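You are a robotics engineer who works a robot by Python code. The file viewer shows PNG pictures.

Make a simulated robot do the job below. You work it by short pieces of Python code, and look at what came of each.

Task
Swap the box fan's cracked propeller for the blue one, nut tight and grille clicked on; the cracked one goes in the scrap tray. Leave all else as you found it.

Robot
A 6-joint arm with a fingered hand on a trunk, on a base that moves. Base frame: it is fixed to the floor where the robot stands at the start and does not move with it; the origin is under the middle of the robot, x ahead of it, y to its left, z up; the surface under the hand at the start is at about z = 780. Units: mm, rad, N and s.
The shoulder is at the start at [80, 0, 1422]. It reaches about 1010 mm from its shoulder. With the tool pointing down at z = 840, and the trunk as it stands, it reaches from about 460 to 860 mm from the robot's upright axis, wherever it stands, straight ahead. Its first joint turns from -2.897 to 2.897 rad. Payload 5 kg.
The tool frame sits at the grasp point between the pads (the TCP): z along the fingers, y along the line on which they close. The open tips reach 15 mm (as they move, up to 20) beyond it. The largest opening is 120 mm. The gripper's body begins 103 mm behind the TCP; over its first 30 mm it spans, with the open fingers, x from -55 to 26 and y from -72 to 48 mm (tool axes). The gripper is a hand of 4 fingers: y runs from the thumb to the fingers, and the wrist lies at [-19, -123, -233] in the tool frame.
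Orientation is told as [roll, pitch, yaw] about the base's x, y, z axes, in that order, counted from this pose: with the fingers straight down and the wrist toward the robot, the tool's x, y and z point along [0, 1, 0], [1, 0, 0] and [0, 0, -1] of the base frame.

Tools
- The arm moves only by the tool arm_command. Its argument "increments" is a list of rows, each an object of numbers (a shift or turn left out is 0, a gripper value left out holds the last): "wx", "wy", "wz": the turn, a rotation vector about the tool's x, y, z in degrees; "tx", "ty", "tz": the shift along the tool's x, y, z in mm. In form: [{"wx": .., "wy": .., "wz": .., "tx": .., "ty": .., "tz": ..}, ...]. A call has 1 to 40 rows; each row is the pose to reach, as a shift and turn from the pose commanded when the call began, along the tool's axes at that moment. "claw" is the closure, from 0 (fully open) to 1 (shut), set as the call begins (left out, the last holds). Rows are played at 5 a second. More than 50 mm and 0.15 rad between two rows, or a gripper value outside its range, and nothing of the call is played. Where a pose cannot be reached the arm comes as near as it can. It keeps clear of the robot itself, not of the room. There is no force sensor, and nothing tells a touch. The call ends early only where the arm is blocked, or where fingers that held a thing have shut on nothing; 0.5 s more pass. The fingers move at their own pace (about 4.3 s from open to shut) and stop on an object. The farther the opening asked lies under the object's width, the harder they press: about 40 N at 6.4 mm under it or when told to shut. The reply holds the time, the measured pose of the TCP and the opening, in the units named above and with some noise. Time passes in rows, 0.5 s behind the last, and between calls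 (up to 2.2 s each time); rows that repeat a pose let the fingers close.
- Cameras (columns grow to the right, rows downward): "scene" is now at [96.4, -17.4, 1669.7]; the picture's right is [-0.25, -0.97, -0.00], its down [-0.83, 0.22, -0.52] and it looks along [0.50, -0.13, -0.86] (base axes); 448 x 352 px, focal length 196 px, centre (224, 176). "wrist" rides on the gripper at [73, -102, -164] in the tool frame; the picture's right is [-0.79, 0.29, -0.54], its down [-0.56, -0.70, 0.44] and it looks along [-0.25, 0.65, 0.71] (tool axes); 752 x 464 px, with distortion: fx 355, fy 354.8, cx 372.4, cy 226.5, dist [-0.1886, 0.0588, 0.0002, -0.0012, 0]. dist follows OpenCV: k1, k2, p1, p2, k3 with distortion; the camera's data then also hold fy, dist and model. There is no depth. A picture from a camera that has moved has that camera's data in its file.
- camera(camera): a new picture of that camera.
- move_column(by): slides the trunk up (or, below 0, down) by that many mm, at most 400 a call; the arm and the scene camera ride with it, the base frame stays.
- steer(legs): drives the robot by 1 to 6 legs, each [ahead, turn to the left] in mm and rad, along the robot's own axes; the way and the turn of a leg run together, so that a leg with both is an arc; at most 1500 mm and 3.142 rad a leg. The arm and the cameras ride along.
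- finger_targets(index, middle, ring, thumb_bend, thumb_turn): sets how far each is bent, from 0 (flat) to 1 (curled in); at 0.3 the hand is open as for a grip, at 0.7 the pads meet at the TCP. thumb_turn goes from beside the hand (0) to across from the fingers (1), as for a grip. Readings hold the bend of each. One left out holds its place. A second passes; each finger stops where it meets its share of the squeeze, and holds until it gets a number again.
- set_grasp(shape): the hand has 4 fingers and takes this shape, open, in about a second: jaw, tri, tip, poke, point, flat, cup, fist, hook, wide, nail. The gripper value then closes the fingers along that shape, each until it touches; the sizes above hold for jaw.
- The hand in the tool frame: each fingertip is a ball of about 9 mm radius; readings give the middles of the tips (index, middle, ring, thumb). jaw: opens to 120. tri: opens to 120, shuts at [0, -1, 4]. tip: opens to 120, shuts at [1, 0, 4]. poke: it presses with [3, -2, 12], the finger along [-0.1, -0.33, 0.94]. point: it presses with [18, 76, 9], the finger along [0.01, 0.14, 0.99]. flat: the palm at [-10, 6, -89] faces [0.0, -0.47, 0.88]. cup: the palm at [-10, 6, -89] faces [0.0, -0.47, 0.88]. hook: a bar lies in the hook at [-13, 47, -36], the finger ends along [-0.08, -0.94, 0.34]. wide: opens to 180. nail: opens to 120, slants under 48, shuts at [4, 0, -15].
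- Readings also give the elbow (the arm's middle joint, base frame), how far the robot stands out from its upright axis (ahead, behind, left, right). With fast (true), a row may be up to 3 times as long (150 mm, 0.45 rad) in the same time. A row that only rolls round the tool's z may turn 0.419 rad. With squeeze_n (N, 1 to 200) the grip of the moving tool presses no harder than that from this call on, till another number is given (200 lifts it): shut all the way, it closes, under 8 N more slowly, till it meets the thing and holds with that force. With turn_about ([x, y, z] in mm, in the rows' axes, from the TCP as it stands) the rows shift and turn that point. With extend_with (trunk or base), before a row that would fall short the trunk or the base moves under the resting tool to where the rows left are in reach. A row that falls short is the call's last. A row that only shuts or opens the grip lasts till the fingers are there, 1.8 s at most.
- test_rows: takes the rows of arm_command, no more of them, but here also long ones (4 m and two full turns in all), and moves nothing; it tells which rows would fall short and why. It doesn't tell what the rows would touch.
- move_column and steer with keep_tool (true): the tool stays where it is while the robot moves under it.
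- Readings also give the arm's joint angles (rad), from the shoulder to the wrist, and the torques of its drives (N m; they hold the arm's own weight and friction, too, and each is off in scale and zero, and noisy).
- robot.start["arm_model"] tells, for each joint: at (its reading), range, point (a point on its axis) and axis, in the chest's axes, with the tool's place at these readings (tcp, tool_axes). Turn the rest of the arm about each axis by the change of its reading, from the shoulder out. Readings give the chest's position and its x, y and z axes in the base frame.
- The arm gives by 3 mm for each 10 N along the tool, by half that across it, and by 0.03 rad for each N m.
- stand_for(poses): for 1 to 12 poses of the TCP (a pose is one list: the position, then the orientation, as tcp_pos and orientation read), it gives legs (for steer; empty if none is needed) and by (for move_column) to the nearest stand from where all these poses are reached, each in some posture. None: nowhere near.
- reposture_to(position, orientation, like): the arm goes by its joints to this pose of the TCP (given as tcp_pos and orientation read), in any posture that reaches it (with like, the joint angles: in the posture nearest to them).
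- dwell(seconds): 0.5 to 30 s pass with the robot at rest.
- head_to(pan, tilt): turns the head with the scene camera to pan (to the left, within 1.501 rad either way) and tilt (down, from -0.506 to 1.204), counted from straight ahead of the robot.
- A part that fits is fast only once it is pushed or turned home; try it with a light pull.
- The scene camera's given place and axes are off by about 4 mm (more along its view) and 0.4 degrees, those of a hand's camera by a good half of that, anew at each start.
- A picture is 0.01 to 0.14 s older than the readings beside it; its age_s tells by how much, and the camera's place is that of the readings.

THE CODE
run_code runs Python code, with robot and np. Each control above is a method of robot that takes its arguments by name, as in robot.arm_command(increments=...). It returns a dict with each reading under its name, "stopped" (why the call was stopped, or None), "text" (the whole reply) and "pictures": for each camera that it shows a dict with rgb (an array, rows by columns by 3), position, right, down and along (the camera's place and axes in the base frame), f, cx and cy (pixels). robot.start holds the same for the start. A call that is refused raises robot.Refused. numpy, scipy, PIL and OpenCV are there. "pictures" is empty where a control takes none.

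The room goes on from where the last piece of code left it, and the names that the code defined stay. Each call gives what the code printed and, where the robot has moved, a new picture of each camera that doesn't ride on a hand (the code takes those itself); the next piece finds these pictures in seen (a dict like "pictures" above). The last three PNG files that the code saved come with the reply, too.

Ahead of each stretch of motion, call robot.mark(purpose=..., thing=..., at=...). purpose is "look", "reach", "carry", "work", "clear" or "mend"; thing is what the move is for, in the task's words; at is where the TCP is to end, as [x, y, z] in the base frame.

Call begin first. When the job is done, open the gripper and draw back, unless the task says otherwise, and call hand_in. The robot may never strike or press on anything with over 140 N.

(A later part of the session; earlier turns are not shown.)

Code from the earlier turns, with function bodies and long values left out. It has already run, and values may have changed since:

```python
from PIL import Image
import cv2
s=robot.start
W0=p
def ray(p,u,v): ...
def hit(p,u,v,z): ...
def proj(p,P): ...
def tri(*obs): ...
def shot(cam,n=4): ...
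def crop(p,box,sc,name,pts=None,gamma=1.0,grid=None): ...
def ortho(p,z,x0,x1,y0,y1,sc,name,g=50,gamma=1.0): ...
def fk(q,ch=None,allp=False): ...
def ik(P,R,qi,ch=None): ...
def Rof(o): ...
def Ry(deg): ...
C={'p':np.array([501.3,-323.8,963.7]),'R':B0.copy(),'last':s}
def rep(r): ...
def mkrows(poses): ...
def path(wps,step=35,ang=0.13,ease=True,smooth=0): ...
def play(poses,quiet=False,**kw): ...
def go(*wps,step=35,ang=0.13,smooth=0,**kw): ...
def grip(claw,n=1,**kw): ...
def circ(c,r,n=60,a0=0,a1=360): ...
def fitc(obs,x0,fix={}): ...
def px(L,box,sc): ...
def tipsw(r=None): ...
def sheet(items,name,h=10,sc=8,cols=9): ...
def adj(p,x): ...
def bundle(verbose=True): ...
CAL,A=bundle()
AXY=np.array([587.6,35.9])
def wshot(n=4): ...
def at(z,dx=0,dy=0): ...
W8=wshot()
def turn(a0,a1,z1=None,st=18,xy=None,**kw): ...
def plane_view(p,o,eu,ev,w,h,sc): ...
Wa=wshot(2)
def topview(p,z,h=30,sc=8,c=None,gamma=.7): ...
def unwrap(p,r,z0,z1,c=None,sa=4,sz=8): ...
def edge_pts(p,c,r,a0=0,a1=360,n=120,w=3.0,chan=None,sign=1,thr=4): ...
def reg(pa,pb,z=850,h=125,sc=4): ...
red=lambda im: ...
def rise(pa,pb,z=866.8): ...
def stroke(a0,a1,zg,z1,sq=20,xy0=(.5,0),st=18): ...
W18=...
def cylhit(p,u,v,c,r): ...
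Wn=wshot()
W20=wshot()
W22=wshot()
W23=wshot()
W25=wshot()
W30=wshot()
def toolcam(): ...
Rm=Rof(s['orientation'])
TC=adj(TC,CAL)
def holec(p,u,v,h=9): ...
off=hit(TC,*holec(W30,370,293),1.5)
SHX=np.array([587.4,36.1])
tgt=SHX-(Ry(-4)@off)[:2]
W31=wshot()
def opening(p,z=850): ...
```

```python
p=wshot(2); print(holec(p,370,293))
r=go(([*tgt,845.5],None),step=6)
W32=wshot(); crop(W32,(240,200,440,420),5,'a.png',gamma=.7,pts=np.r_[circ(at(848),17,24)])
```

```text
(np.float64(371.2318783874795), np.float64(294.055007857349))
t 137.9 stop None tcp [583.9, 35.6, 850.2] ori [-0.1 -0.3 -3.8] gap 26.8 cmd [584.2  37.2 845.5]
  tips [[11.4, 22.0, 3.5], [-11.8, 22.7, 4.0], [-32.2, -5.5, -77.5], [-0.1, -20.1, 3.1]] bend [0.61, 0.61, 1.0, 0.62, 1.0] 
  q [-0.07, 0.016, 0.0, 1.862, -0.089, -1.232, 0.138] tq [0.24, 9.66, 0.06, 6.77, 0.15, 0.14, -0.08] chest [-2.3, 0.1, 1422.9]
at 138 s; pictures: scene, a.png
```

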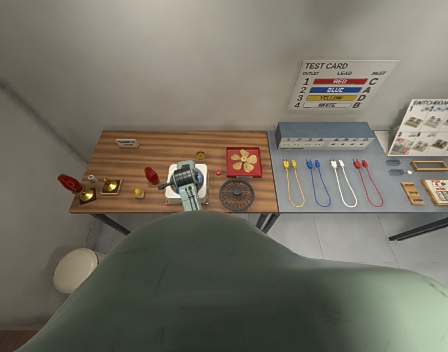

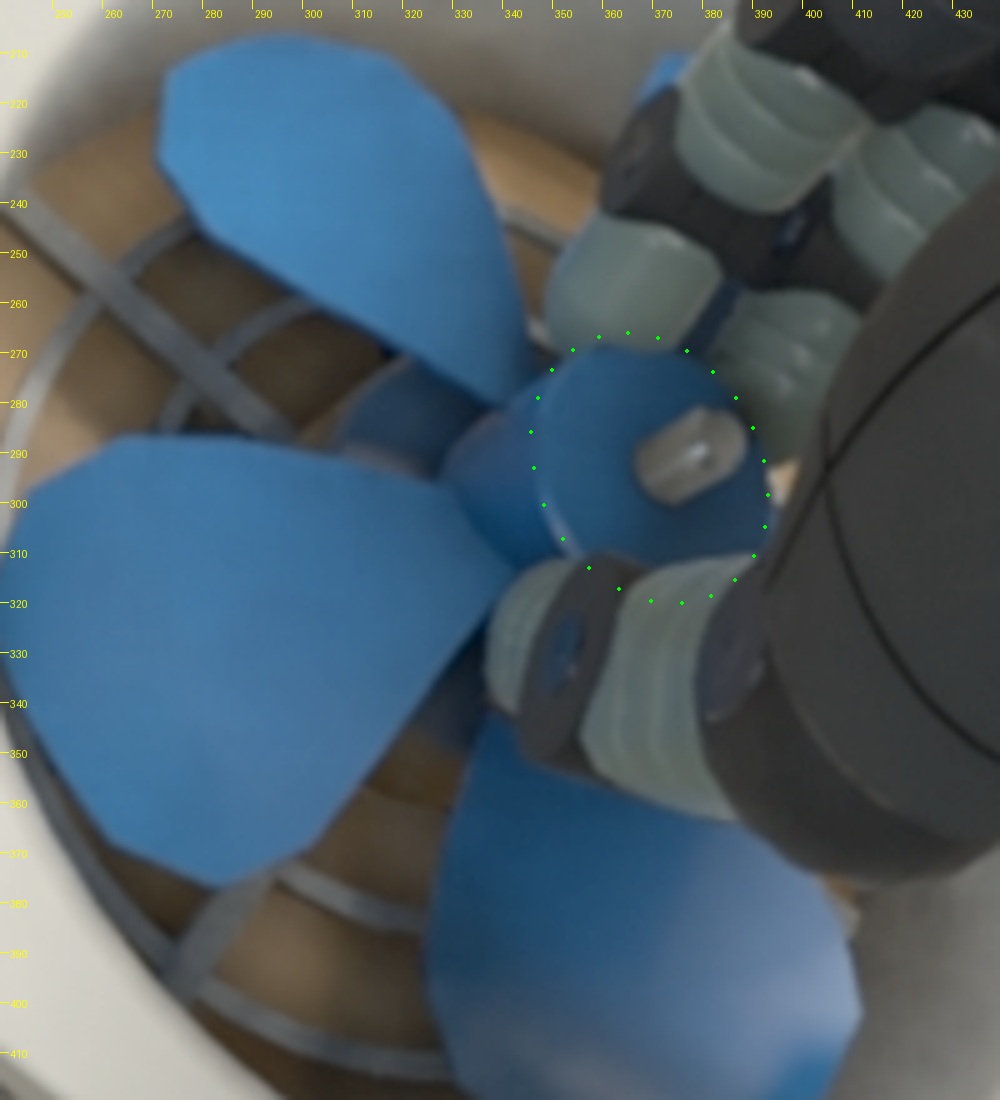

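```python
ntn=px([(428,320),(440,250),(480,200),(545,185),(620,212),(690,280),(720,370),(705,455),(660,505),(600,515),(520,485),(455,410)],(300,250),8)
x,sd=fitc([(Wn,ntn)],[626,-130,799,13],{2:799}); print(x,sd, tri((Wn,371.5,293.3),(W25,352.5,393.5)))
NP=x[:2]
robot.mark(purpose='clear',thing='blue propeller',at=at(890))
r=play([(np.array([*tgt,850.5]),C['R'])]*4,claw=0.58,quiet=True); print(r['finger_gap'])
robot.mark(purpose='reach',thing='nut',at=[*NP,796])
r=go(([*tgt,895],None),([*(NP+[-3,8]),890],Ry(-10)),([*NP,850],None),([*NP,822],None),step=32,smooth=1)
W33=wshot(); crop(W33,(0,0,752,464),2,'a.png',gamma=.8,pts=circ([*NP,799],12.85,16))
```

```text
[ 628.273 -129.724  799.      12.6  ] 0.2017262271000001 (array([ 623.99 , -126.455,  805.809]), [0.6, 0.6])
52.4
t 141.7 stop None tcp [626.2, -129.2, 819.4] ori [ -0.1   0.1 -10. ] gap 51.7 cmd [ 628.3 -129.7  822. ]
  tips [[11.4, 34.0, 5.3], [-11.4, 33.6, 5.0], [-32.9, -9.1, -66.4], [-0.2, -35.3, 3.3]] bend [0.53, 0.53, 0.95, 0.52, 1.0] 
  q [0.293, 0.152, 0.0, 1.613, 0.077, -1.122, -0.129] tq [0.49, 19.26, -0.36, 13.82, 0.26, 2.55, 0.09] chest [-0.0, -0.7, 1422.1]
at 142 s; pictures: scene, a.png
```

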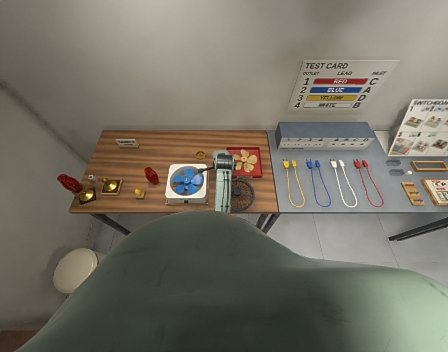

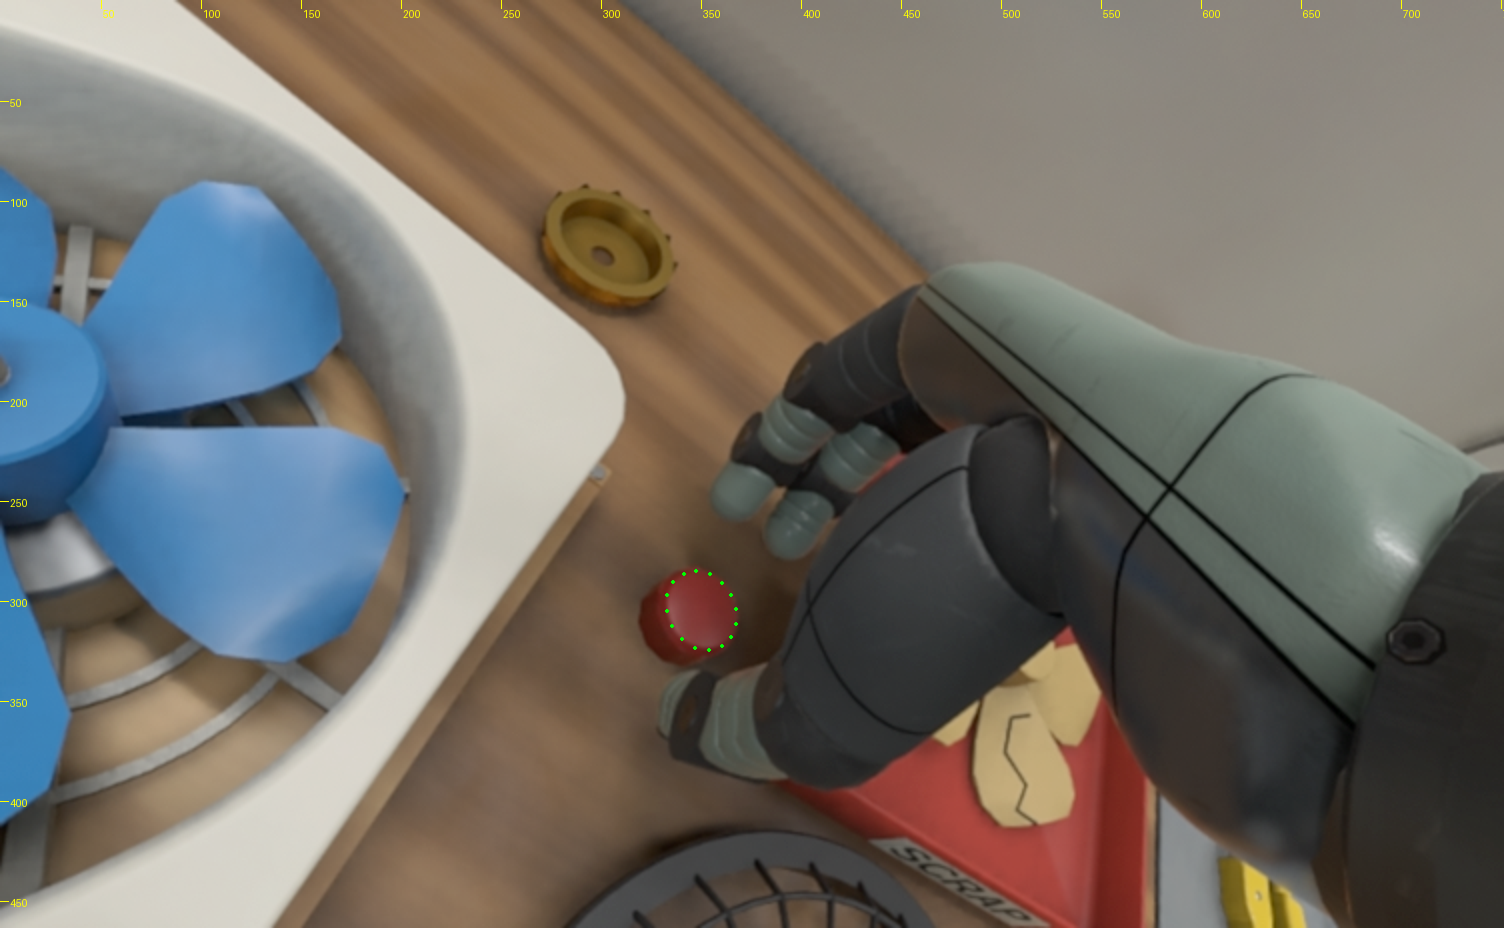

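```python
r=go(([*NP,796.5],None),step=12)
r=grip(1.0,squeeze_n=20); print(tipsw())
W34=wshot(); ZG=r['tcp_pos'][2]
def incrop(p): return cv2.resize((255*(p['rgb'][255:345,320:410]/255.)**.7).astype(np.uint8),None,fx=8,fy=8,interpolation=cv2.INTER_CUBIC)
Image.fromarray(np.hstack([incrop(W18),incrop(W34)])).save('a.png')
```

```text
t 142.9 stop None tcp [627.3, -130.7, 796.0] ori [ -0.2  -0.1 -10. ] gap 51.7 cmd [ 628.3 -129.7  796.5]
  tips [[11.4, 34.0, 5.3], [-11.4, 33.6, 5.0], [-32.9, -9.1, -66.4], [-0.2, -35.3, 3.3]] bend [0.53, 0.53, 0.95, 0.52, 1.0] 
  q [0.291, 0.15, 0.0, 1.543, 0.077, -1.049, -0.133] tq [1.4, 20.07, -0.19, 13.43, 0.43, 2.22, 0.0] chest [-0.1, -0.7, 1422.1]
t 144.8 stop None tcp [627.3, -131.1, 796.1] ori [ -0.2   0.1 -10. ] gap 19.1 cmd [ 628.3 -129.7  796.5]
  tips [[11.8, 16.0, 5.6], [-12.2, 17.8, 4.1], [-32.3, -7.5, -71.1], [-0.1, -21.5, 2.8]] bend [0.65, 0.64, 0.98, 0.62, 1.0] 
  q [0.291, 0.15, 0.0, 1.543, 0.079, -1.051, -0.134] tq [0.68, 19.38, 0.6, 13.31, 0.34, 2.21, -0.05] chest [-0.0, -0.8, 1422.1]
[[ 645.102 -122.282  790.449]
 [ 642.698 -146.224  792.019]
 [ 614.398 -161.403  867.304]
 [ 606.107 -127.463  793.322]]
at 145 s; pictures: scene, a.png
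```

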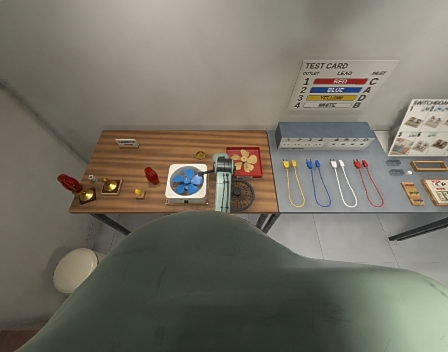

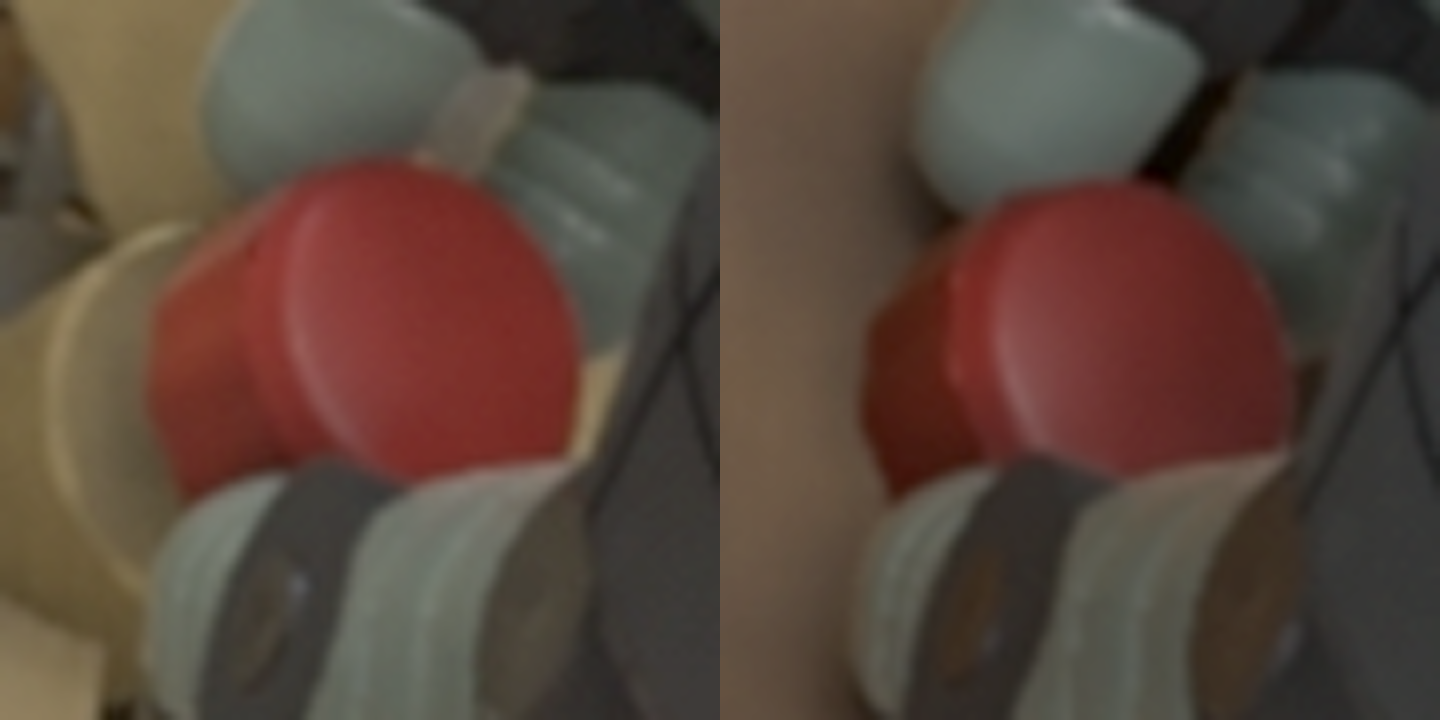

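```python
robot.mark(purpose='carry',thing='nut',at=at(868))
r=go(([*NP,850],None),([*NP,890],Ry(5)),([608,-50,903],Ry(45)),(at(900),Ry(88)),(at(884),Ry(103)),step=30,ang=.145,smooth=1)
W35=wshot()
Image.fromarray(np.hstack([incrop(W18),incrop(W35)])).save('a.png')
crop(W35,(280,240,420,380),7,'b.png',gamma=.7,pts=np.r_[circ(at(848),17,24),[at(861)]])
```

```text
t 148.7 stop None tcp [586.0, 36.6, 883.1] ori [ -0.1  -0.1 103. ] gap 18.2 cmd [587.6  35.9 884. ]
  tips [[11.8, 16.0, 5.6], [-12.2, 17.8, 4.1], [-32.9, -4.3, -78.5], [-0.1, -21.5, 2.8]] bend [0.65, 0.64, 1.0, 0.62, 1.0] 
  q [0.143, 0.469, 0.0, 1.328, 0.658, -1.972, -1.731] tq [0.62, 27.07, -0.16, 11.42, 1.29, -0.22, 0.01] chest [-0.2, -0.9, 1422.1]
at 149 s; pictures: scene, a.png, b.png
```

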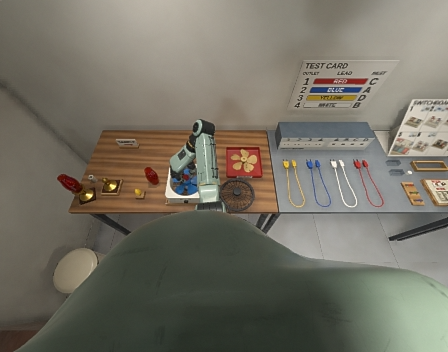

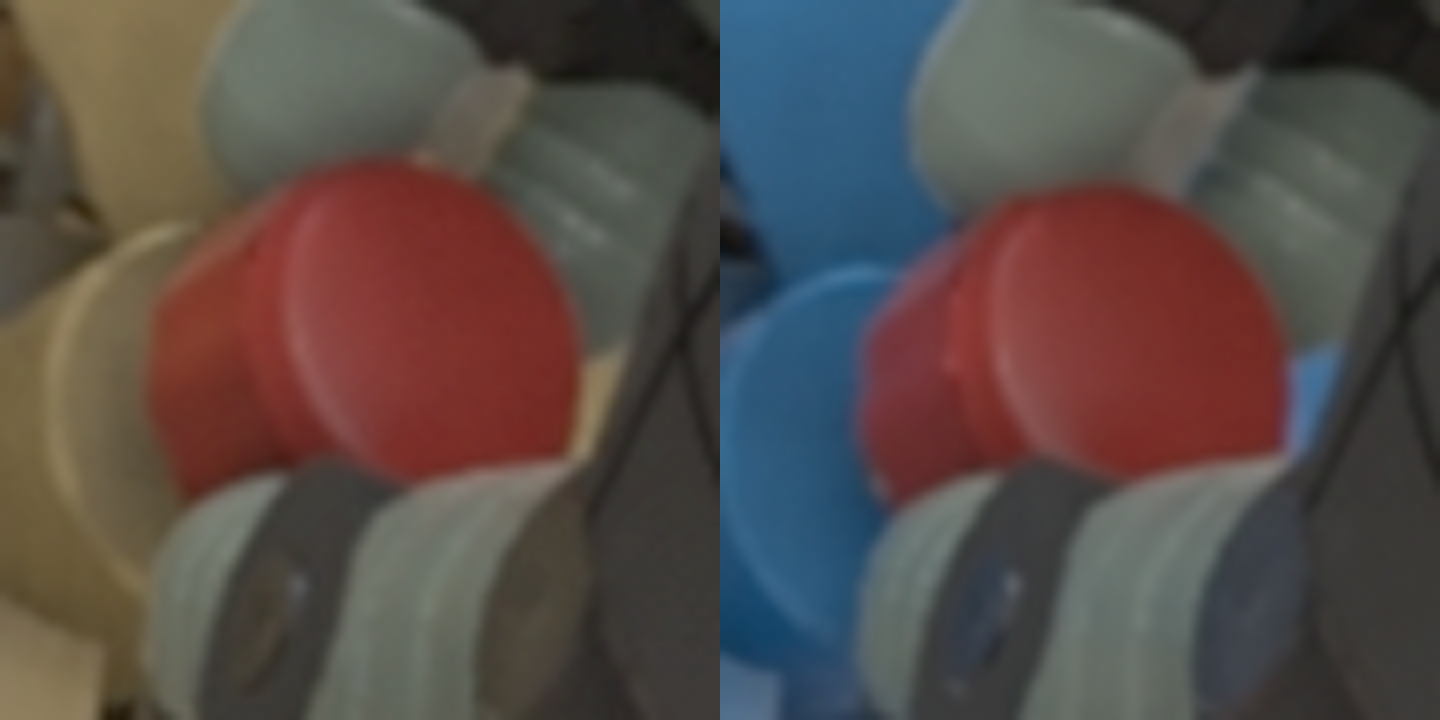

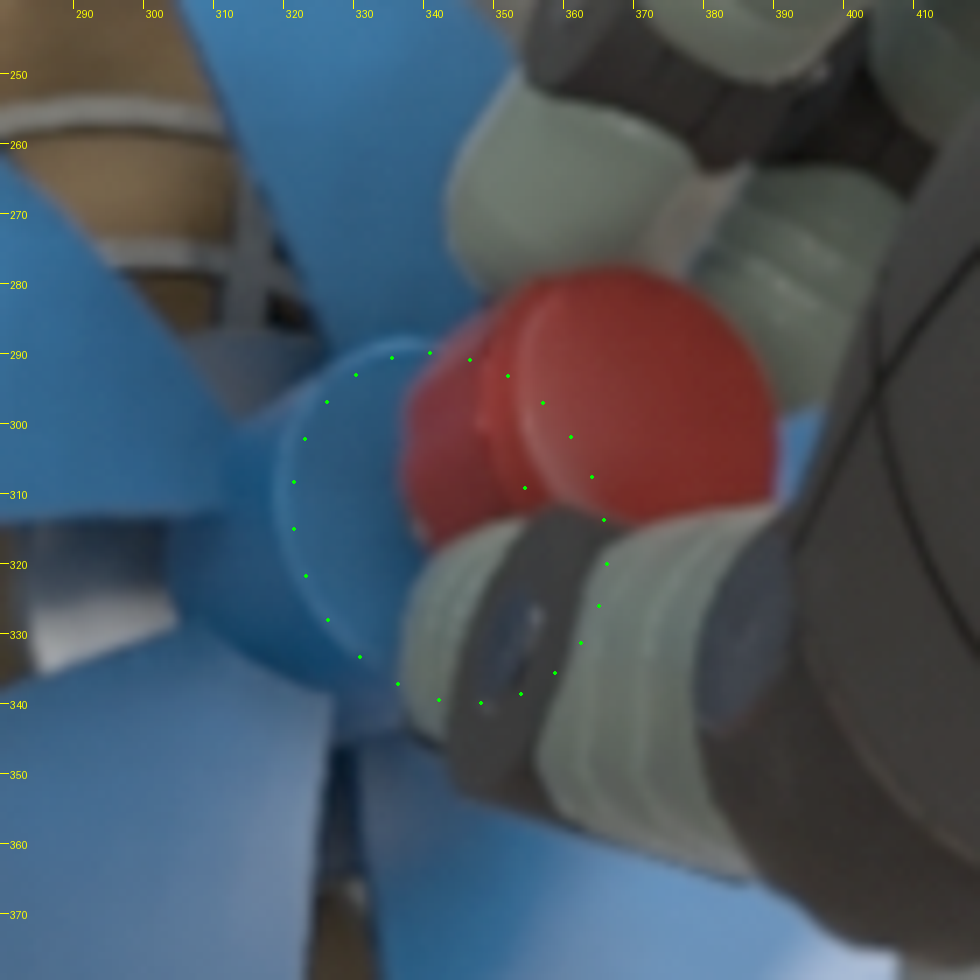

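```python
n35=px([(518,400),(528,330),(560,285),(538,470),(570,508),(690,292),(748,352),(777,430),(772,495)],(280,240),7)
b35=px([(403,470),(408,405),(440,350),(425,540)],(280,240),7)
h35=px([(405,335),(350,352),(300,410),(276,490),(290,580),(330,640),(380,680)],(280,240),7)
print(fitc([(W35,n35)],at(886)+[13],{2:886}),fitc([(W35,b35)],at(886)+[13],{2:867.5,3:14.8}),fitc([(W35,h35)],at(848)+[17],{2:847.5,3:17.2}))
# reference: nut on the thread, same yaw
nA=px([(527,400),(540,310),(580,250),(550,500),(610,575),(680,615),(770,275),(830,360),(860,470),(850,550)],(300,250),9)
hA=px([(337,450),(350,370),(400,300),(460,275),(355,570),(410,660),(480,720)],(300,250),9)
bA=px([(370,455),(400,360),(395,560),(460,660),(540,710)],(300,250),9)
print(fitc([(Wa,nA)],at(886)+[13],{2:867.4}),fitc([(Wa,bA)],at(886)+[13],{2:848.9,3:14.8}),fitc([(Wa,hA)],at(848)+[17],{2:847.5,3:17.2}))
```

```text
(array([585.868,  33.629, 886.   ,  12.742]), 0.26985414486332593) (array([586.902,  34.702, 867.5  ,  14.8  ]), 0.046561478472203086) (array([585.77 ,  35.691, 847.5  ,  17.2  ]), 0.3624054429186598)
(array([586.729,  34.55 , 867.4  ,  13.074]), 0.268206700457463) (array([587.245,  35.518, 848.9  ,  14.8  ]), 0.25875955727430094) (array([587.155,  36.048, 847.5  ,  17.2  ]), 0.18158054812291777)
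at 149 s; pictures: none, as the robot has not moved
```

```python
r=go(([586.1,36.7,865],Ry(110)),step=5)
W36=wshot(); Image.fromarray(rise(Wa,W36,868)).save('a.png')
```

```text
t 150.2 stop None tcp [585.9, 36.1, 869.4] ori [ -0.2   0.1 109.9] gap 18.4 cmd [586.1  36.7 865. ]
  tips [[12.0, 15.0, 4.8], [-12.2, 17.8, 4.1], [-32.9, -4.3, -78.5], [-0.4, -21.5, 4.1]] bend [0.65, 0.65, 1.0, 0.62, 1.0] 
  q [0.127, 0.499, 0.0, 1.239, 0.627, -1.984, -1.862] tq [0.62, 19.23, -0.03, 6.84, -0.19, 0.45, -0.11] chest [-1.6, 0.8, 1422.1]
reg [-0.531 -1.725] 0.996 r 11.35 15.65 rise 5.27
at 150 s; pictures: scene, a.png
```

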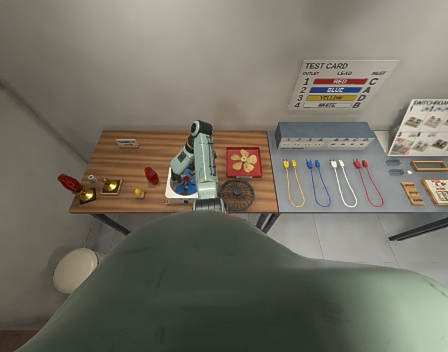

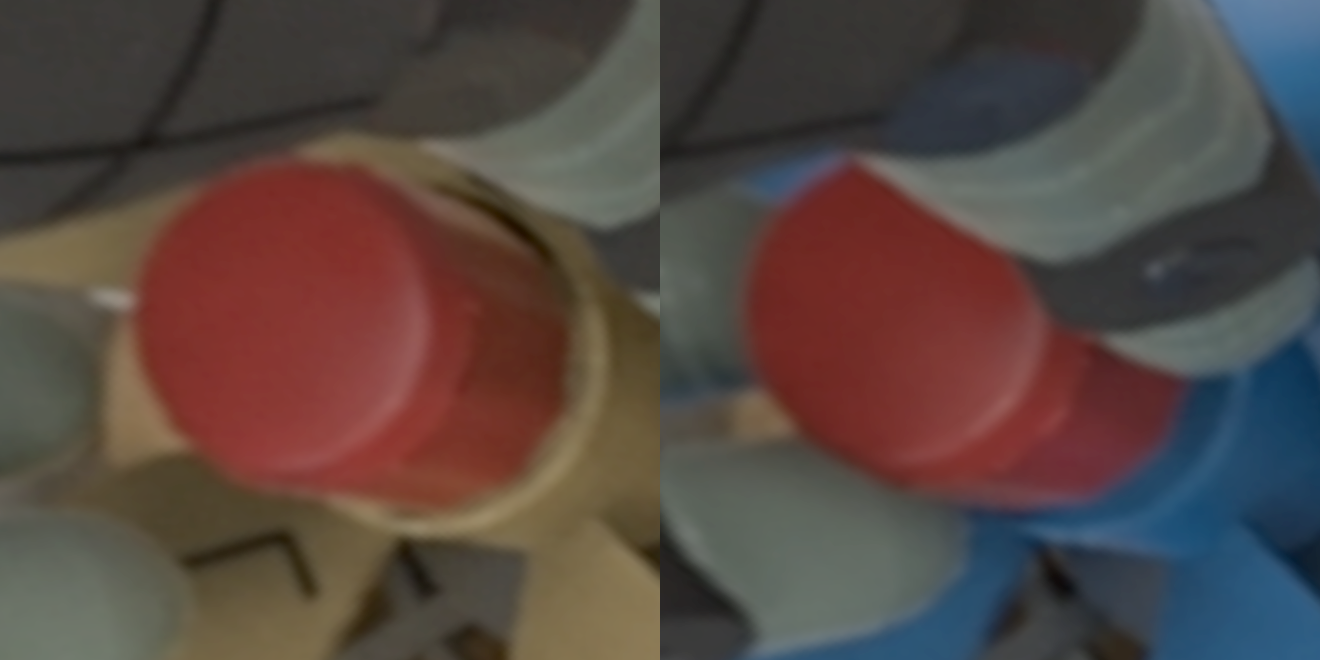

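```python
robot.mark(purpose='work',thing='nut',at=at(864))
r=turn(110,-85,865.5,st=16,xy=[587.6,35.2])
W37=wshot(2)
r=go(([587.6,35.2,873],None),step=4)
Image.fromarray(rise(W8,W37)).save('a.png')
```

```text
t 153.4 stop None tcp [589.5, 36.1, 868.7] ori [  0.5  -0.1 -84.7] gap 16.8 cmd [587.6  35.2 865.5]
  tips [[11.1, 15.4, 5.3], [-12.2, 17.8, 4.1], [-32.9, -4.3, -78.5], [-0.4, -21.5, 4.1]] bend [0.65, 0.65, 1.0, 0.62, 1.0] 
  q [-0.318, 0.316, 0.0, 1.527, -0.675, -1.916, 1.585] tq [1.59, 14.15, 0.46, 6.21, -0.34, -1.61, -0.11] chest [-0.2, -0.5, 1421.8]
t 154.1 stop None tcp [587.7, 36.4, 870.0] ori [ -0.1   0.1 -84.7] gap 16.7 cmd [587.6  35.2 873. ]
  tips [[11.1, 15.4, 5.3], [-11.2, 18.3, 5.5], [-32.9, -4.3, -78.5], [-0.4, -21.5, 4.1]] bend [0.65, 0.64, 1.0, 0.62, 1.0] 
  q [-0.316, 0.319, 0.0, 1.531, -0.677, -1.927, 1.576] tq [0.71, 22.44, 0.0, 12.08, -1.71, -1.08, -0.19] chest [0.6, 0.8, 1422.1]
reg [-1.026  0.356] 0.997 r 13.38 16.6 rise 4.01
at 154 s; pictures: scene, a.png
```

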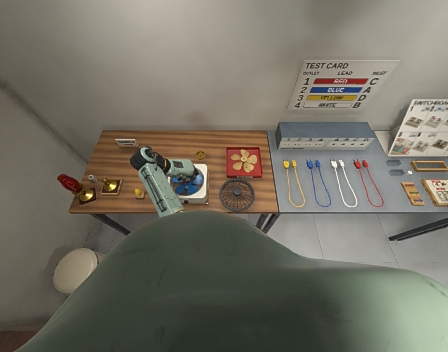

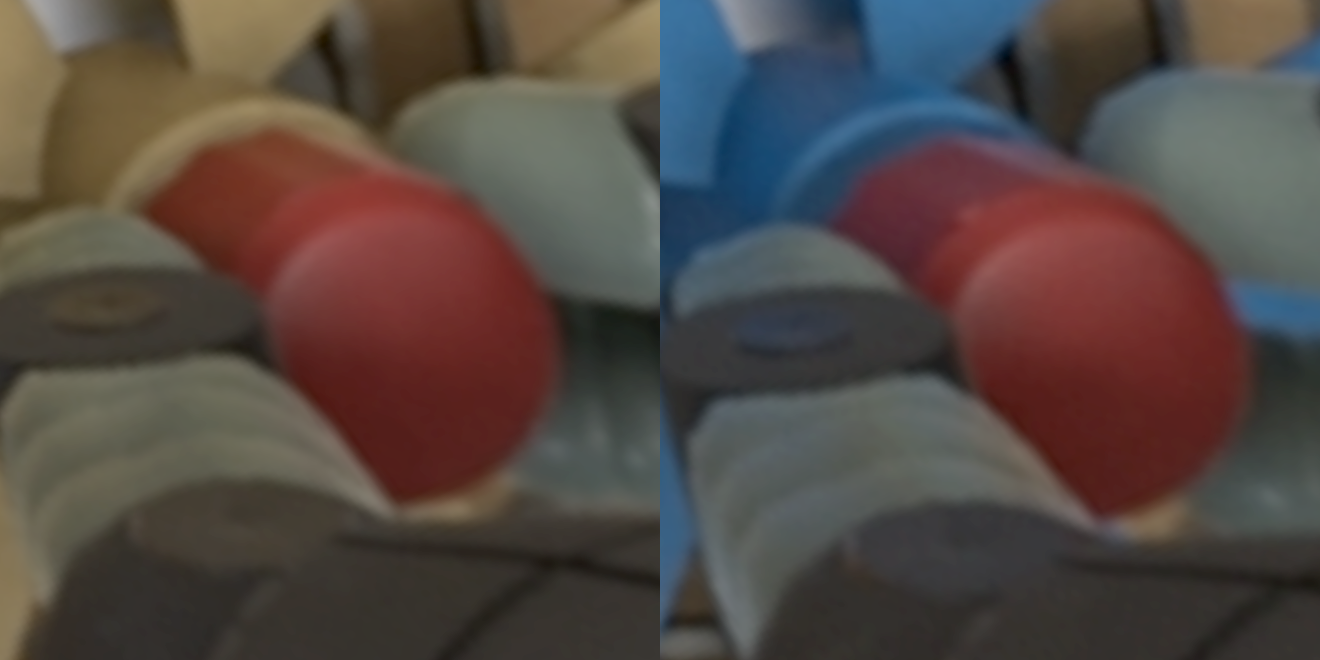

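```python
W38=wshot(3); print(W38['position']-W37['position']); Image.fromarray(rise(W8,W38)).save('a.png')
```

```text
[ 1.036 -0.104  0.983]
reg [-1.531  0.09 ] 0.997 r 13.38 16.7 rise 4.13
at 154 s; pictures: a.png
```

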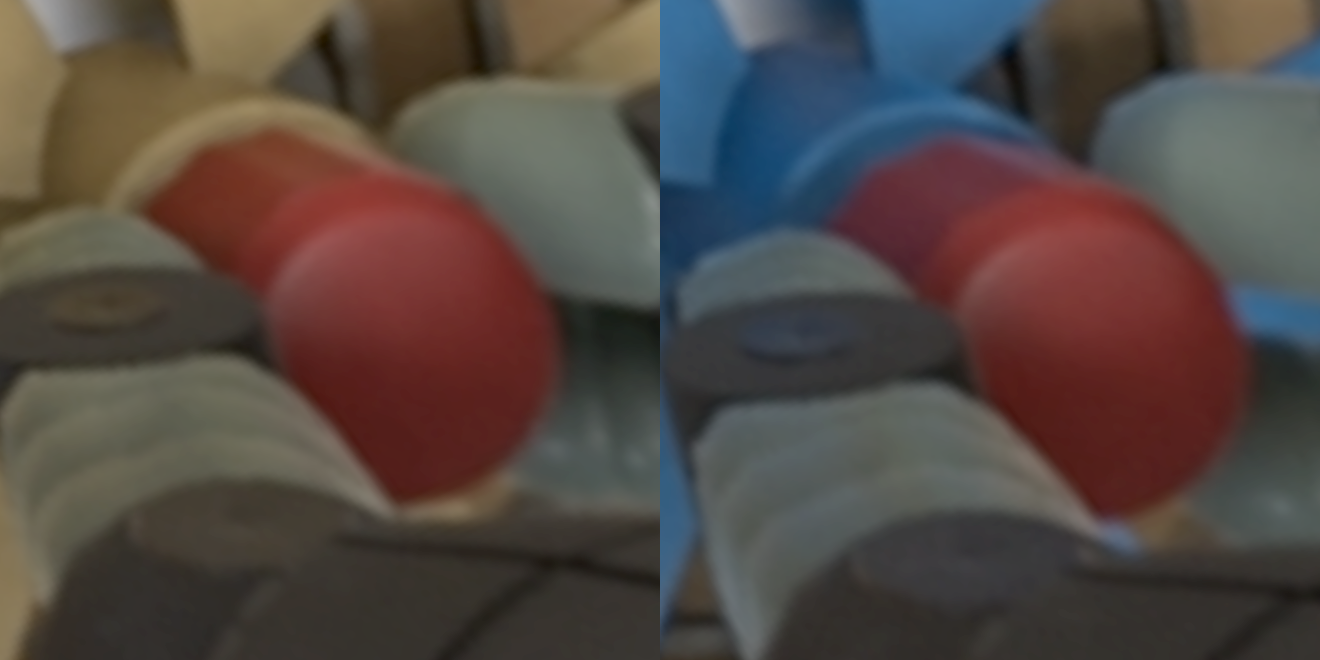

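```python
for zg in(868.5,867.5,867):
    Wo,Wc=stroke(110,-85,zg,zg-2.5,xy0=(0,0))
    b=rise(Wa,Wo,868);a=rise(W8,Wc)
Image.fromarray(np.vstack([b,a])).save('a.png')
```

```text
open 31.7 [586.2, 35.2, 866.2] [0.38, 22.67, 0.47, 11.47, -1.28, 0.37, -0.05]
t 160.1 stop None tcp [585.9, 34.6, 865.7] ori [  0.1  -0.1 110. ] gap 21.2 cmd [587.6  35.9 868.5]
  tips [[10.6, 18.4, 4.6], [-11.5, 18.1, 3.8], [-32.8, -7.3, -71.8], [0.5, -20.1, 2.8]] bend [0.64, 0.64, 0.99, 0.62, 1.0] 
  q [0.129, 0.503, 0.0, 1.225, 0.623, -1.981, -1.864] tq [-0.44, 28.6, -0.06, 11.94, 1.87, -0.46, 0.09] chest [0.1, -0.9, 1423.2]
t 163.3 stop None tcp [586.5, 35.9, 865.8] ori [  0.5  -0.4 -85.3] gap 20.1 cmd [587.6  35.9 866. ]
  tips [[11.9, 17.2, 4.8], [-11.2, 17.6, 4.5], [-33.2, -5.0, -78.1], [0.4, -20.1, 2.7]] bend [0.64, 0.64, 1.0, 0.63, 1.0] 
  q [-0.321, 0.314, 0.0, 1.518, -0.679, -1.915, 1.6] tq [1.77, 21.84, 0.52, 11.55, -1.82, 0.28, 0.02] chest [-0.4, -0.1, 1423.2]
reg [-0.695 -1.114] 0.997 r 11.35 14.85 rise 4.29
reg [-1.092  0.299] 0.997 r 13.38 16.2 rise 3.51
open 38.8 [587.4, 36.0, 864.2] [1.36, 22.88, -0.06, 11.54, -1.25, 0.49, -0.05]
t 169.6 stop None tcp [585.6, 35.1, 865.3] ori [  0.1   0.1 109.8] gap 21.1 cmd [587.6  35.9 867.5]
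  tips [[11.0, 16.5, 5.2], [-11.8, 18.9, 4.4], [-32.6, -8.7, -71.5], [0.7, -22.1, 3.5]] bend [0.65, 0.64, 0.98, 0.62, 1.0] 
  q [0.127, 0.501, 0.0, 1.227, 0.62, -1.979, -1.866] tq [0.18, 28.27, -0.17, 11.35, 1.45, 0.08, -0.04] chest [-0.2, -0.6, 1423.2]
t 172.7 stop None tcp [587.3, 36.3, 864.9] ori [  0.2   0.  -85.1] gap 19.6 cmd [587.6  35.9 865. ]
  tips [[11.9, 16.7, 5.1], [-11.5, 17.7, 3.9], [-33.4, -4.9, -78.2], [-0.6, -21.0, 3.1]] bend [0.65, 0.64, 1.0, 0.62, 1.0] 
  q [-0.318, 0.316, 0.0, 1.517, -0.672, -1.916, 1.599] tq [1.68, 19.69, 0.28, 9.49, -1.21, -0.71, -0.09] chest [0.1, -0.3, 1423.2]
reg [-0.649 -1.151] 0.997 r 11.35 14.13 rise 3.4
reg [-1.196 -0.672] 0.998 r 13.38 15.63 rise 2.79
open 29.6 [586.0, 36.2, 865.7] [0.85, 22.6, -0.49, 11.44, -1.23, 0.36, -0.02]
t 179.1 stop None tcp [587.1, 35.5, 865.9] ori [  0.   -0.2 109.7] gap 19.9 cmd [587.6  35.9 867. ]
  tips [[12.0, 17.8, 5.1], [-12.1, 17.6, 5.4], [-33.2, -7.6, -72.5], [-0.1, -22.1, 3.5]] bend [0.64, 0.64, 0.99, 0.62, 1.0] 
  q [0.129, 0.501, 0.0, 1.225, 0.625, -1.979, -1.866] tq [0.08, 27.54, 0.29, 11.44, 1.42, -0.23, 0.04] chest [0.0, -0.6, 1423.2]
t 182.2 stop None tcp [587.2, 36.1, 864.1] ori [  0.2   0.  -85.1] gap 20.1 cmd [587.6  35.9 864.5]
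  tips [[12.0, 17.3, 4.7], [-12.6, 17.7, 4.4], [-32.6, -4.7, -78.1], [-0.3, -21.2, 2.8]] bend [0.64, 0.65, 1.0, 0.62, 1.0] 
  q [-0.319, 0.318, 0.0, 1.513, -0.672, -1.916, 1.599] tq [1.74, 18.99, -0.25, 9.63, -1.0, -0.76, -0.1] chest [0.1, -0.5, 1423.2]
reg [-0.498 -0.565] 0.998 r 11.35 13.6 rise 2.76
reg [-0.46   0.066] 0.997 r 13.38 15.08 rise 2.11
at 182 s; pictures: scene, a.png
```

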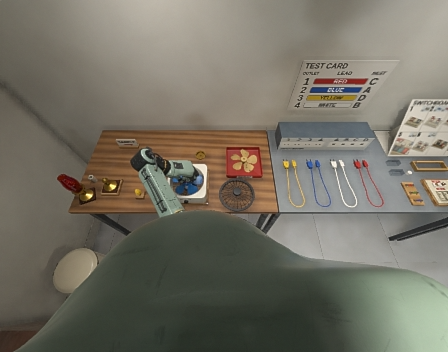

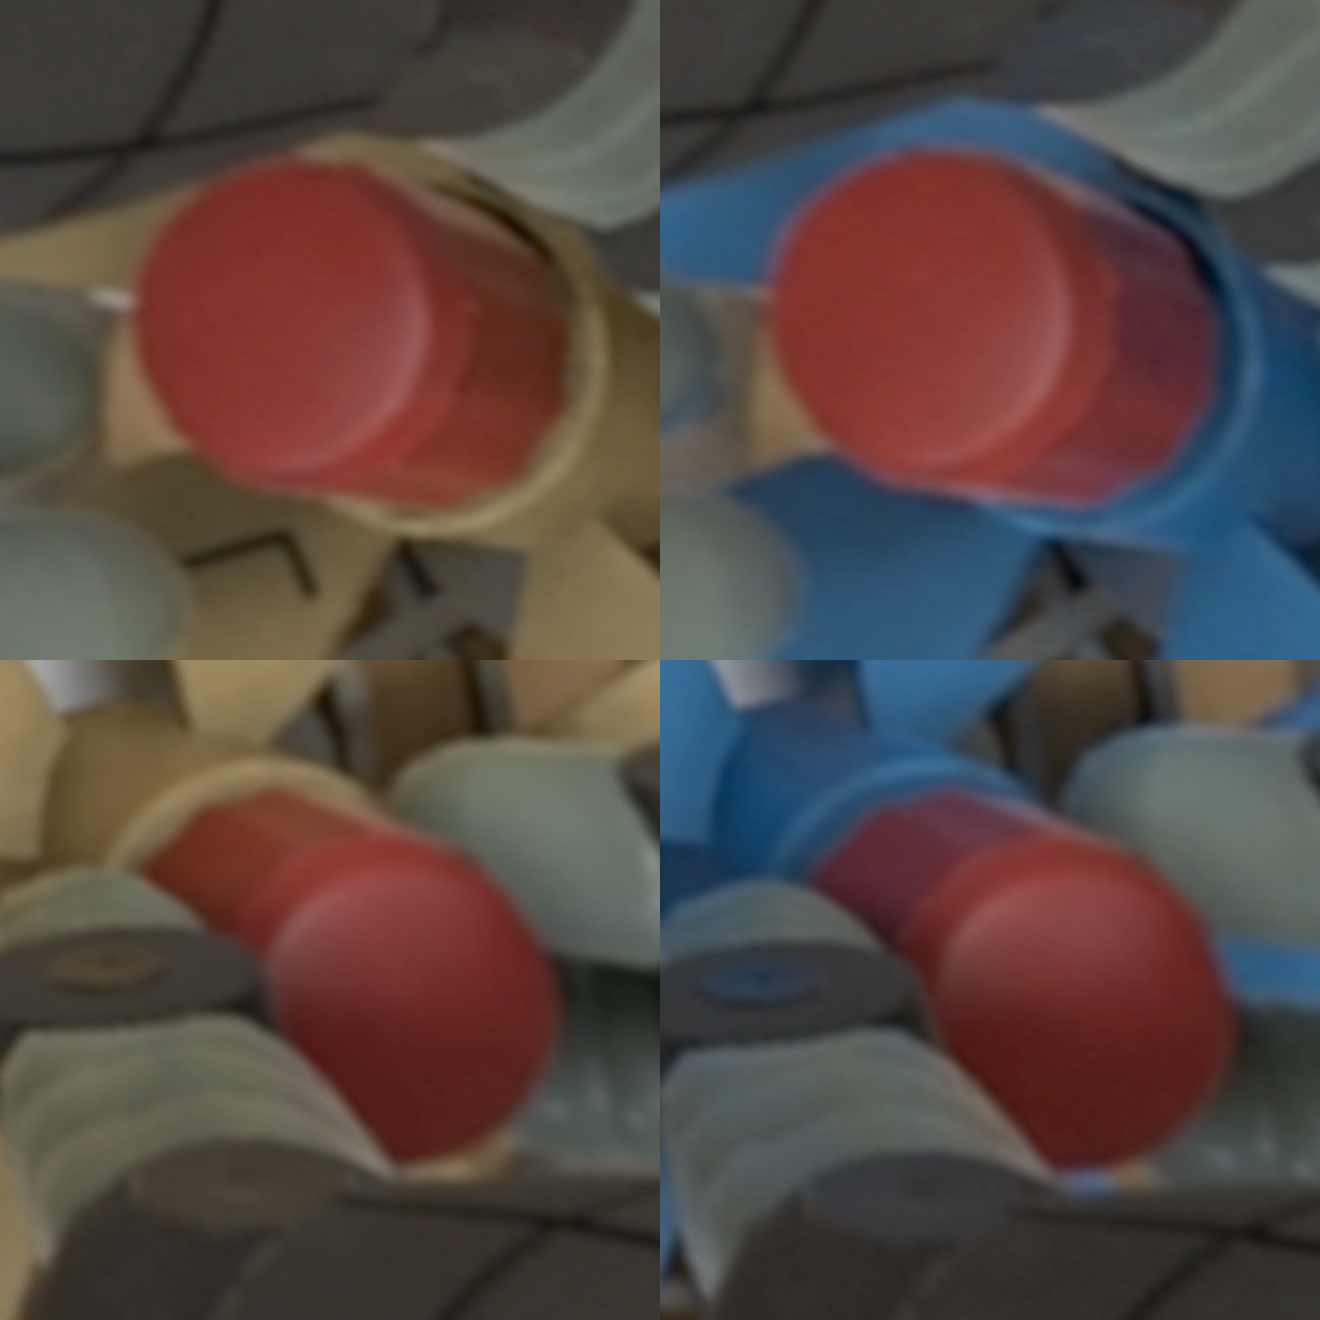

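```python
for zg in(866.5,866,865.5):
    Wo,Wc=stroke(110,-85,zg,zg-2,xy0=(.5,0.3))
    b=rise(Wa,Wo,866.8);a=rise(W8,Wc)
    if np.degrees(C['last']['orientation'][2])>-84.4: break
Image.fromarray(np.vstack([b,a])).save('a.png')
```

```text
open 35.8 [586.9, 35.7, 864.3] [1.15, 22.2, -0.17, 11.63, -1.42, 0.65, -0.03]
t 188.6 stop None tcp [586.4, 36.5, 864.8] ori [  0.    0.1 110. ] gap 19.2 cmd [588.1  36.2 866.5]
  tips [[12.1, 16.9, 4.9], [-11.5, 17.0, 4.6], [-33.0, -8.1, -71.7], [0.2, -22.3, 3.1]] bend [0.64, 0.65, 0.99, 0.61, 1.0] 
  q [0.127, 0.501, 0.0, 1.225, 0.621, -1.976, -1.869] tq [1.43, 27.92, 0.48, 10.88, 1.02, -0.36, 0.03] chest [0.0, -0.4, 1423.2]
t 191.7 stop None tcp [586.9, 34.7, 863.8] ori [  0.4  -0.2 -85. ] gap 19.8 cmd [587.6  35.9 864.5]
  tips [[11.2, 16.7, 4.6], [-11.4, 16.8, 4.8], [-33.1, -5.6, -78.1], [0.7, -22.4, 3.7]] bend [0.65, 0.65, 1.0, 0.61, 1.0] 
  q [-0.318, 0.312, 0.0, 1.518, -0.674, -1.911, 1.597] tq [0.18, 21.06, -0.08, 9.6, -0.64, -0.08, -0.05] chest [-0.2, -0.9, 1423.2]
reg [-1.29  -0.716] 0.998 r 12.1 14.0 rise 2.35
reg [-0.588  0.396] 0.998 r 13.38 14.55 rise 1.46
open 39.2 [586.9, 35.0, 863.6] [0.66, 22.29, 0.35, 11.24, -1.38, 0.54, 0.12]
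t 198.0 stop None tcp [586.5, 35.8, 864.0] ori [ -0.1  -0.3 109.8] gap 19.3 cmd [588.1  36.2 866. ]
  tips [[11.3, 17.2, 6.3], [-11.0, 17.0, 5.4], [-32.9, -8.3, -70.0], [-0.4, -22.8, 3.0]] bend [0.64, 0.65, 0.98, 0.62, 1.0] 
  q [0.129, 0.504, 0.0, 1.216, 0.627, -1.976, -1.868] tq [1.66, 28.63, 0.04, 10.86, 0.78, -0.13, -0.04] chest [-0.1, -0.3, 1423.2]
t 201.1 stop None tcp [587.1, 35.8, 863.9] ori [  0.4  -0.2 -85. ] gap 19.8 cmd [587.6  35.9 864. ]
  tips [[12.1, 16.7, 4.9], [-11.4, 16.8, 4.1], [-32.6, -4.8, -78.1], [-0.2, -22.1, 2.0]] bend [0.64, 0.65, 1.0, 0.61, 1.0] 
  q [-0.319, 0.312, 0.0, 1.517, -0.674, -1.909, 1.599] tq [0.78, 21.7, 0.13, 11.03, -1.2, 0.31, 0.03] chest [-1.3, -0.1, 1422.9]
reg [ 0.087 -1.962] 0.998 r 12.1 13.13 rise 1.27
reg [-0.855  0.445] 0.998 r 13.38 13.93 rise 0.68
open 40.3 [587.0, 35.8, 864.3] [0.29, 23.44, 0.16, 11.6, -1.39, 0.4, -0.13]
t 207.3 stop None tcp [586.8, 37.5, 863.5] ori [  0.    0.1 109.8] gap 20.2 cmd [588.1  36.2 865.5]
  tips [[11.0, 17.9, 5.6], [-13.0, 17.0, 4.6], [-32.9, -7.7, -70.3], [0.1, -23.1, 3.0]] bend [0.64, 0.65, 0.98, 0.61, 1.0] 
  q [0.126, 0.503, 0.0, 1.22, 0.62, -1.974, -1.869] tq [1.84, 28.45, -0.02, 10.77, 1.02, -0.26, -0.13] chest [0.3, 0.5, 1422.4]
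t 210.5 stop None tcp [586.8, 36.5, 863.4] ori [  0.3  -0.5 -85. ] gap 19.9 cmd [587.6  35.9 863.5]
  tips [[10.7, 16.7, 4.9], [-13.0, 17.0, 4.6], [-34.1, -5.1, -78.1], [-0.2, -21.6, 3.2]] bend [0.64, 0.64, 1.0, 0.61, 1.0] 
  q [-0.319, 0.314, 0.0, 1.511, -0.677, -1.911, 1.599] tq [-0.03, 22.16, 0.25, 11.04, -0.95, -0.33, -0.06] chest [-0.0, 0.7, 1422.4]
reg [ 0.513 -0.851] 0.997 r 12.1 13.0 rise 1.11
reg [-1.473  0.533] 0.997 r 13.38 13.15 rise -0.28
at 211 s; pictures: scene, a.png
```

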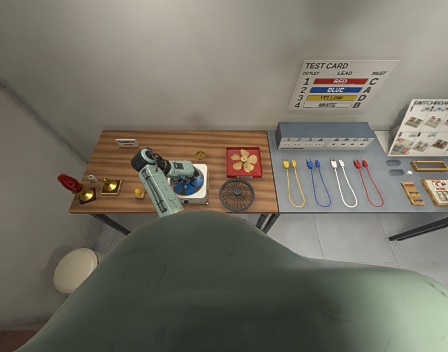

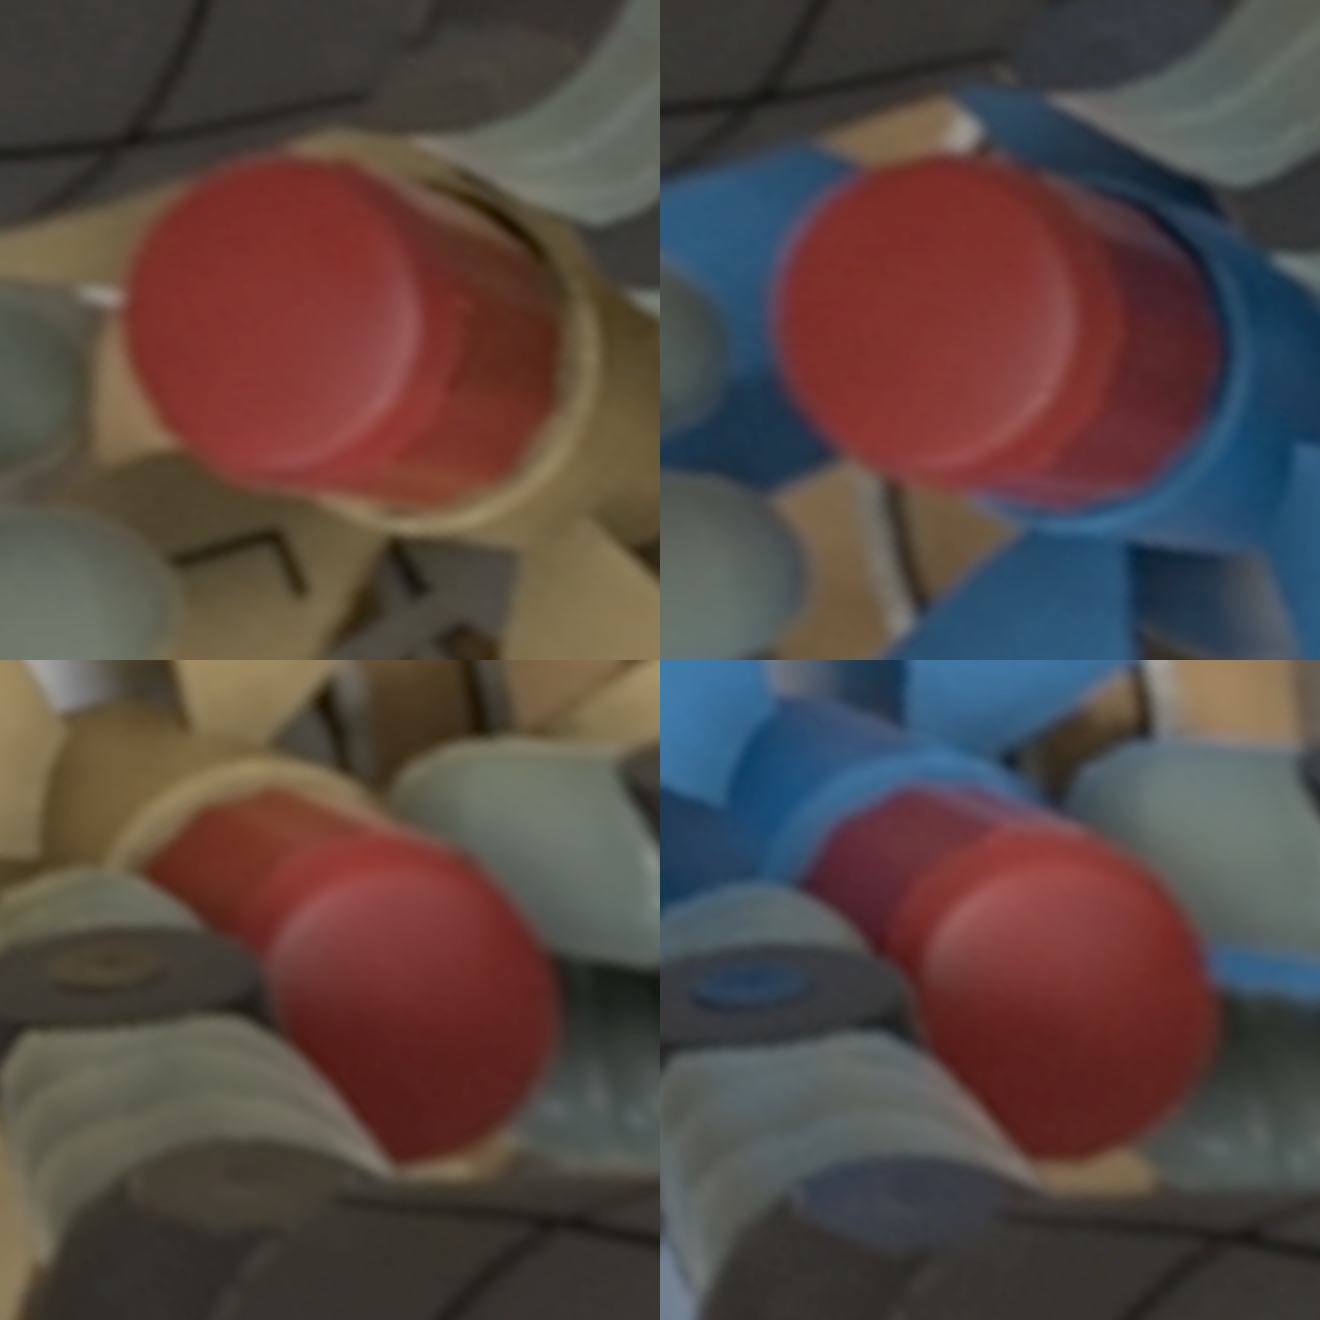

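```python
r=play([(np.array(at(864.5)),C['R'])]*3,claw=0.58,quiet=True)
r=turn(-85,110,865,st=22,xy=AXY+[.5,0],quiet=True)
r=grip(1.0,squeeze_n=32)
seq=[(110,wshot(3))]
a0=110
def step_turn(a0,a1):
    r=turn(a0,a1,864,st=15,xy=AXY,quiet=True); p=wshot(3); seq.append((a1,p))
    print(a1,'yaw',np.degrees(r['orientation']).round(2),r['tcp_pos'],r['joint torques'],np.array(r['fingertips'])[[0,1,3],:2].tolist())
    return np.degrees(r['orientation'][2])-a1
for a1 in(50,10):
    lag=step_turn(a0,a1);a0=a1
    if lag>.6: break
Image.fromarray(np.hstack([cv2.resize(incrop(p),(480,480)) for a,p in seq])).save('a.png')
```

```text
t 217.0 stop None tcp [586.2, 36.8, 863.9] ori [ -0.1  -0.4 109.8] gap 17.6 cmd [588.1  35.9 865. ]
  tips [[13.7, 16.1, 5.4], [-12.5, 18.3, 5.1], [-33.0, -7.6, -71.7], [-0.9, -20.7, 2.7]] bend [0.65, 0.64, 0.99, 0.62, 1.0] 
  q [0.131, 0.501, 0.0, 1.218, 0.627, -1.972, -1.871] tq [1.27, 26.29, -0.29, 11.4, 1.17, -0.48, 0.06] chest [0.5, 0.4, 1422.4]
50 yaw [ 0.06 -0.57 49.9 ] [586.5, 36.8, 863.9] [0.56, 18.18, 0.05, 11.65, 0.86, 0.81, -0.01] [[10.8, 17.3], [-11.4, 16.9], [-0.9, -20.7]]
10 yaw [-0.17 -0.46 10.71] [586.1, 38.0, 864.5] [3.57, 17.14, -0.32, 13.53, -0.67, 2.17, 0.12] [[10.6, 16.2], [-13.0, 18.6], [-4.5, -21.1]]
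at 220 s; pictures: scene, a.png
```

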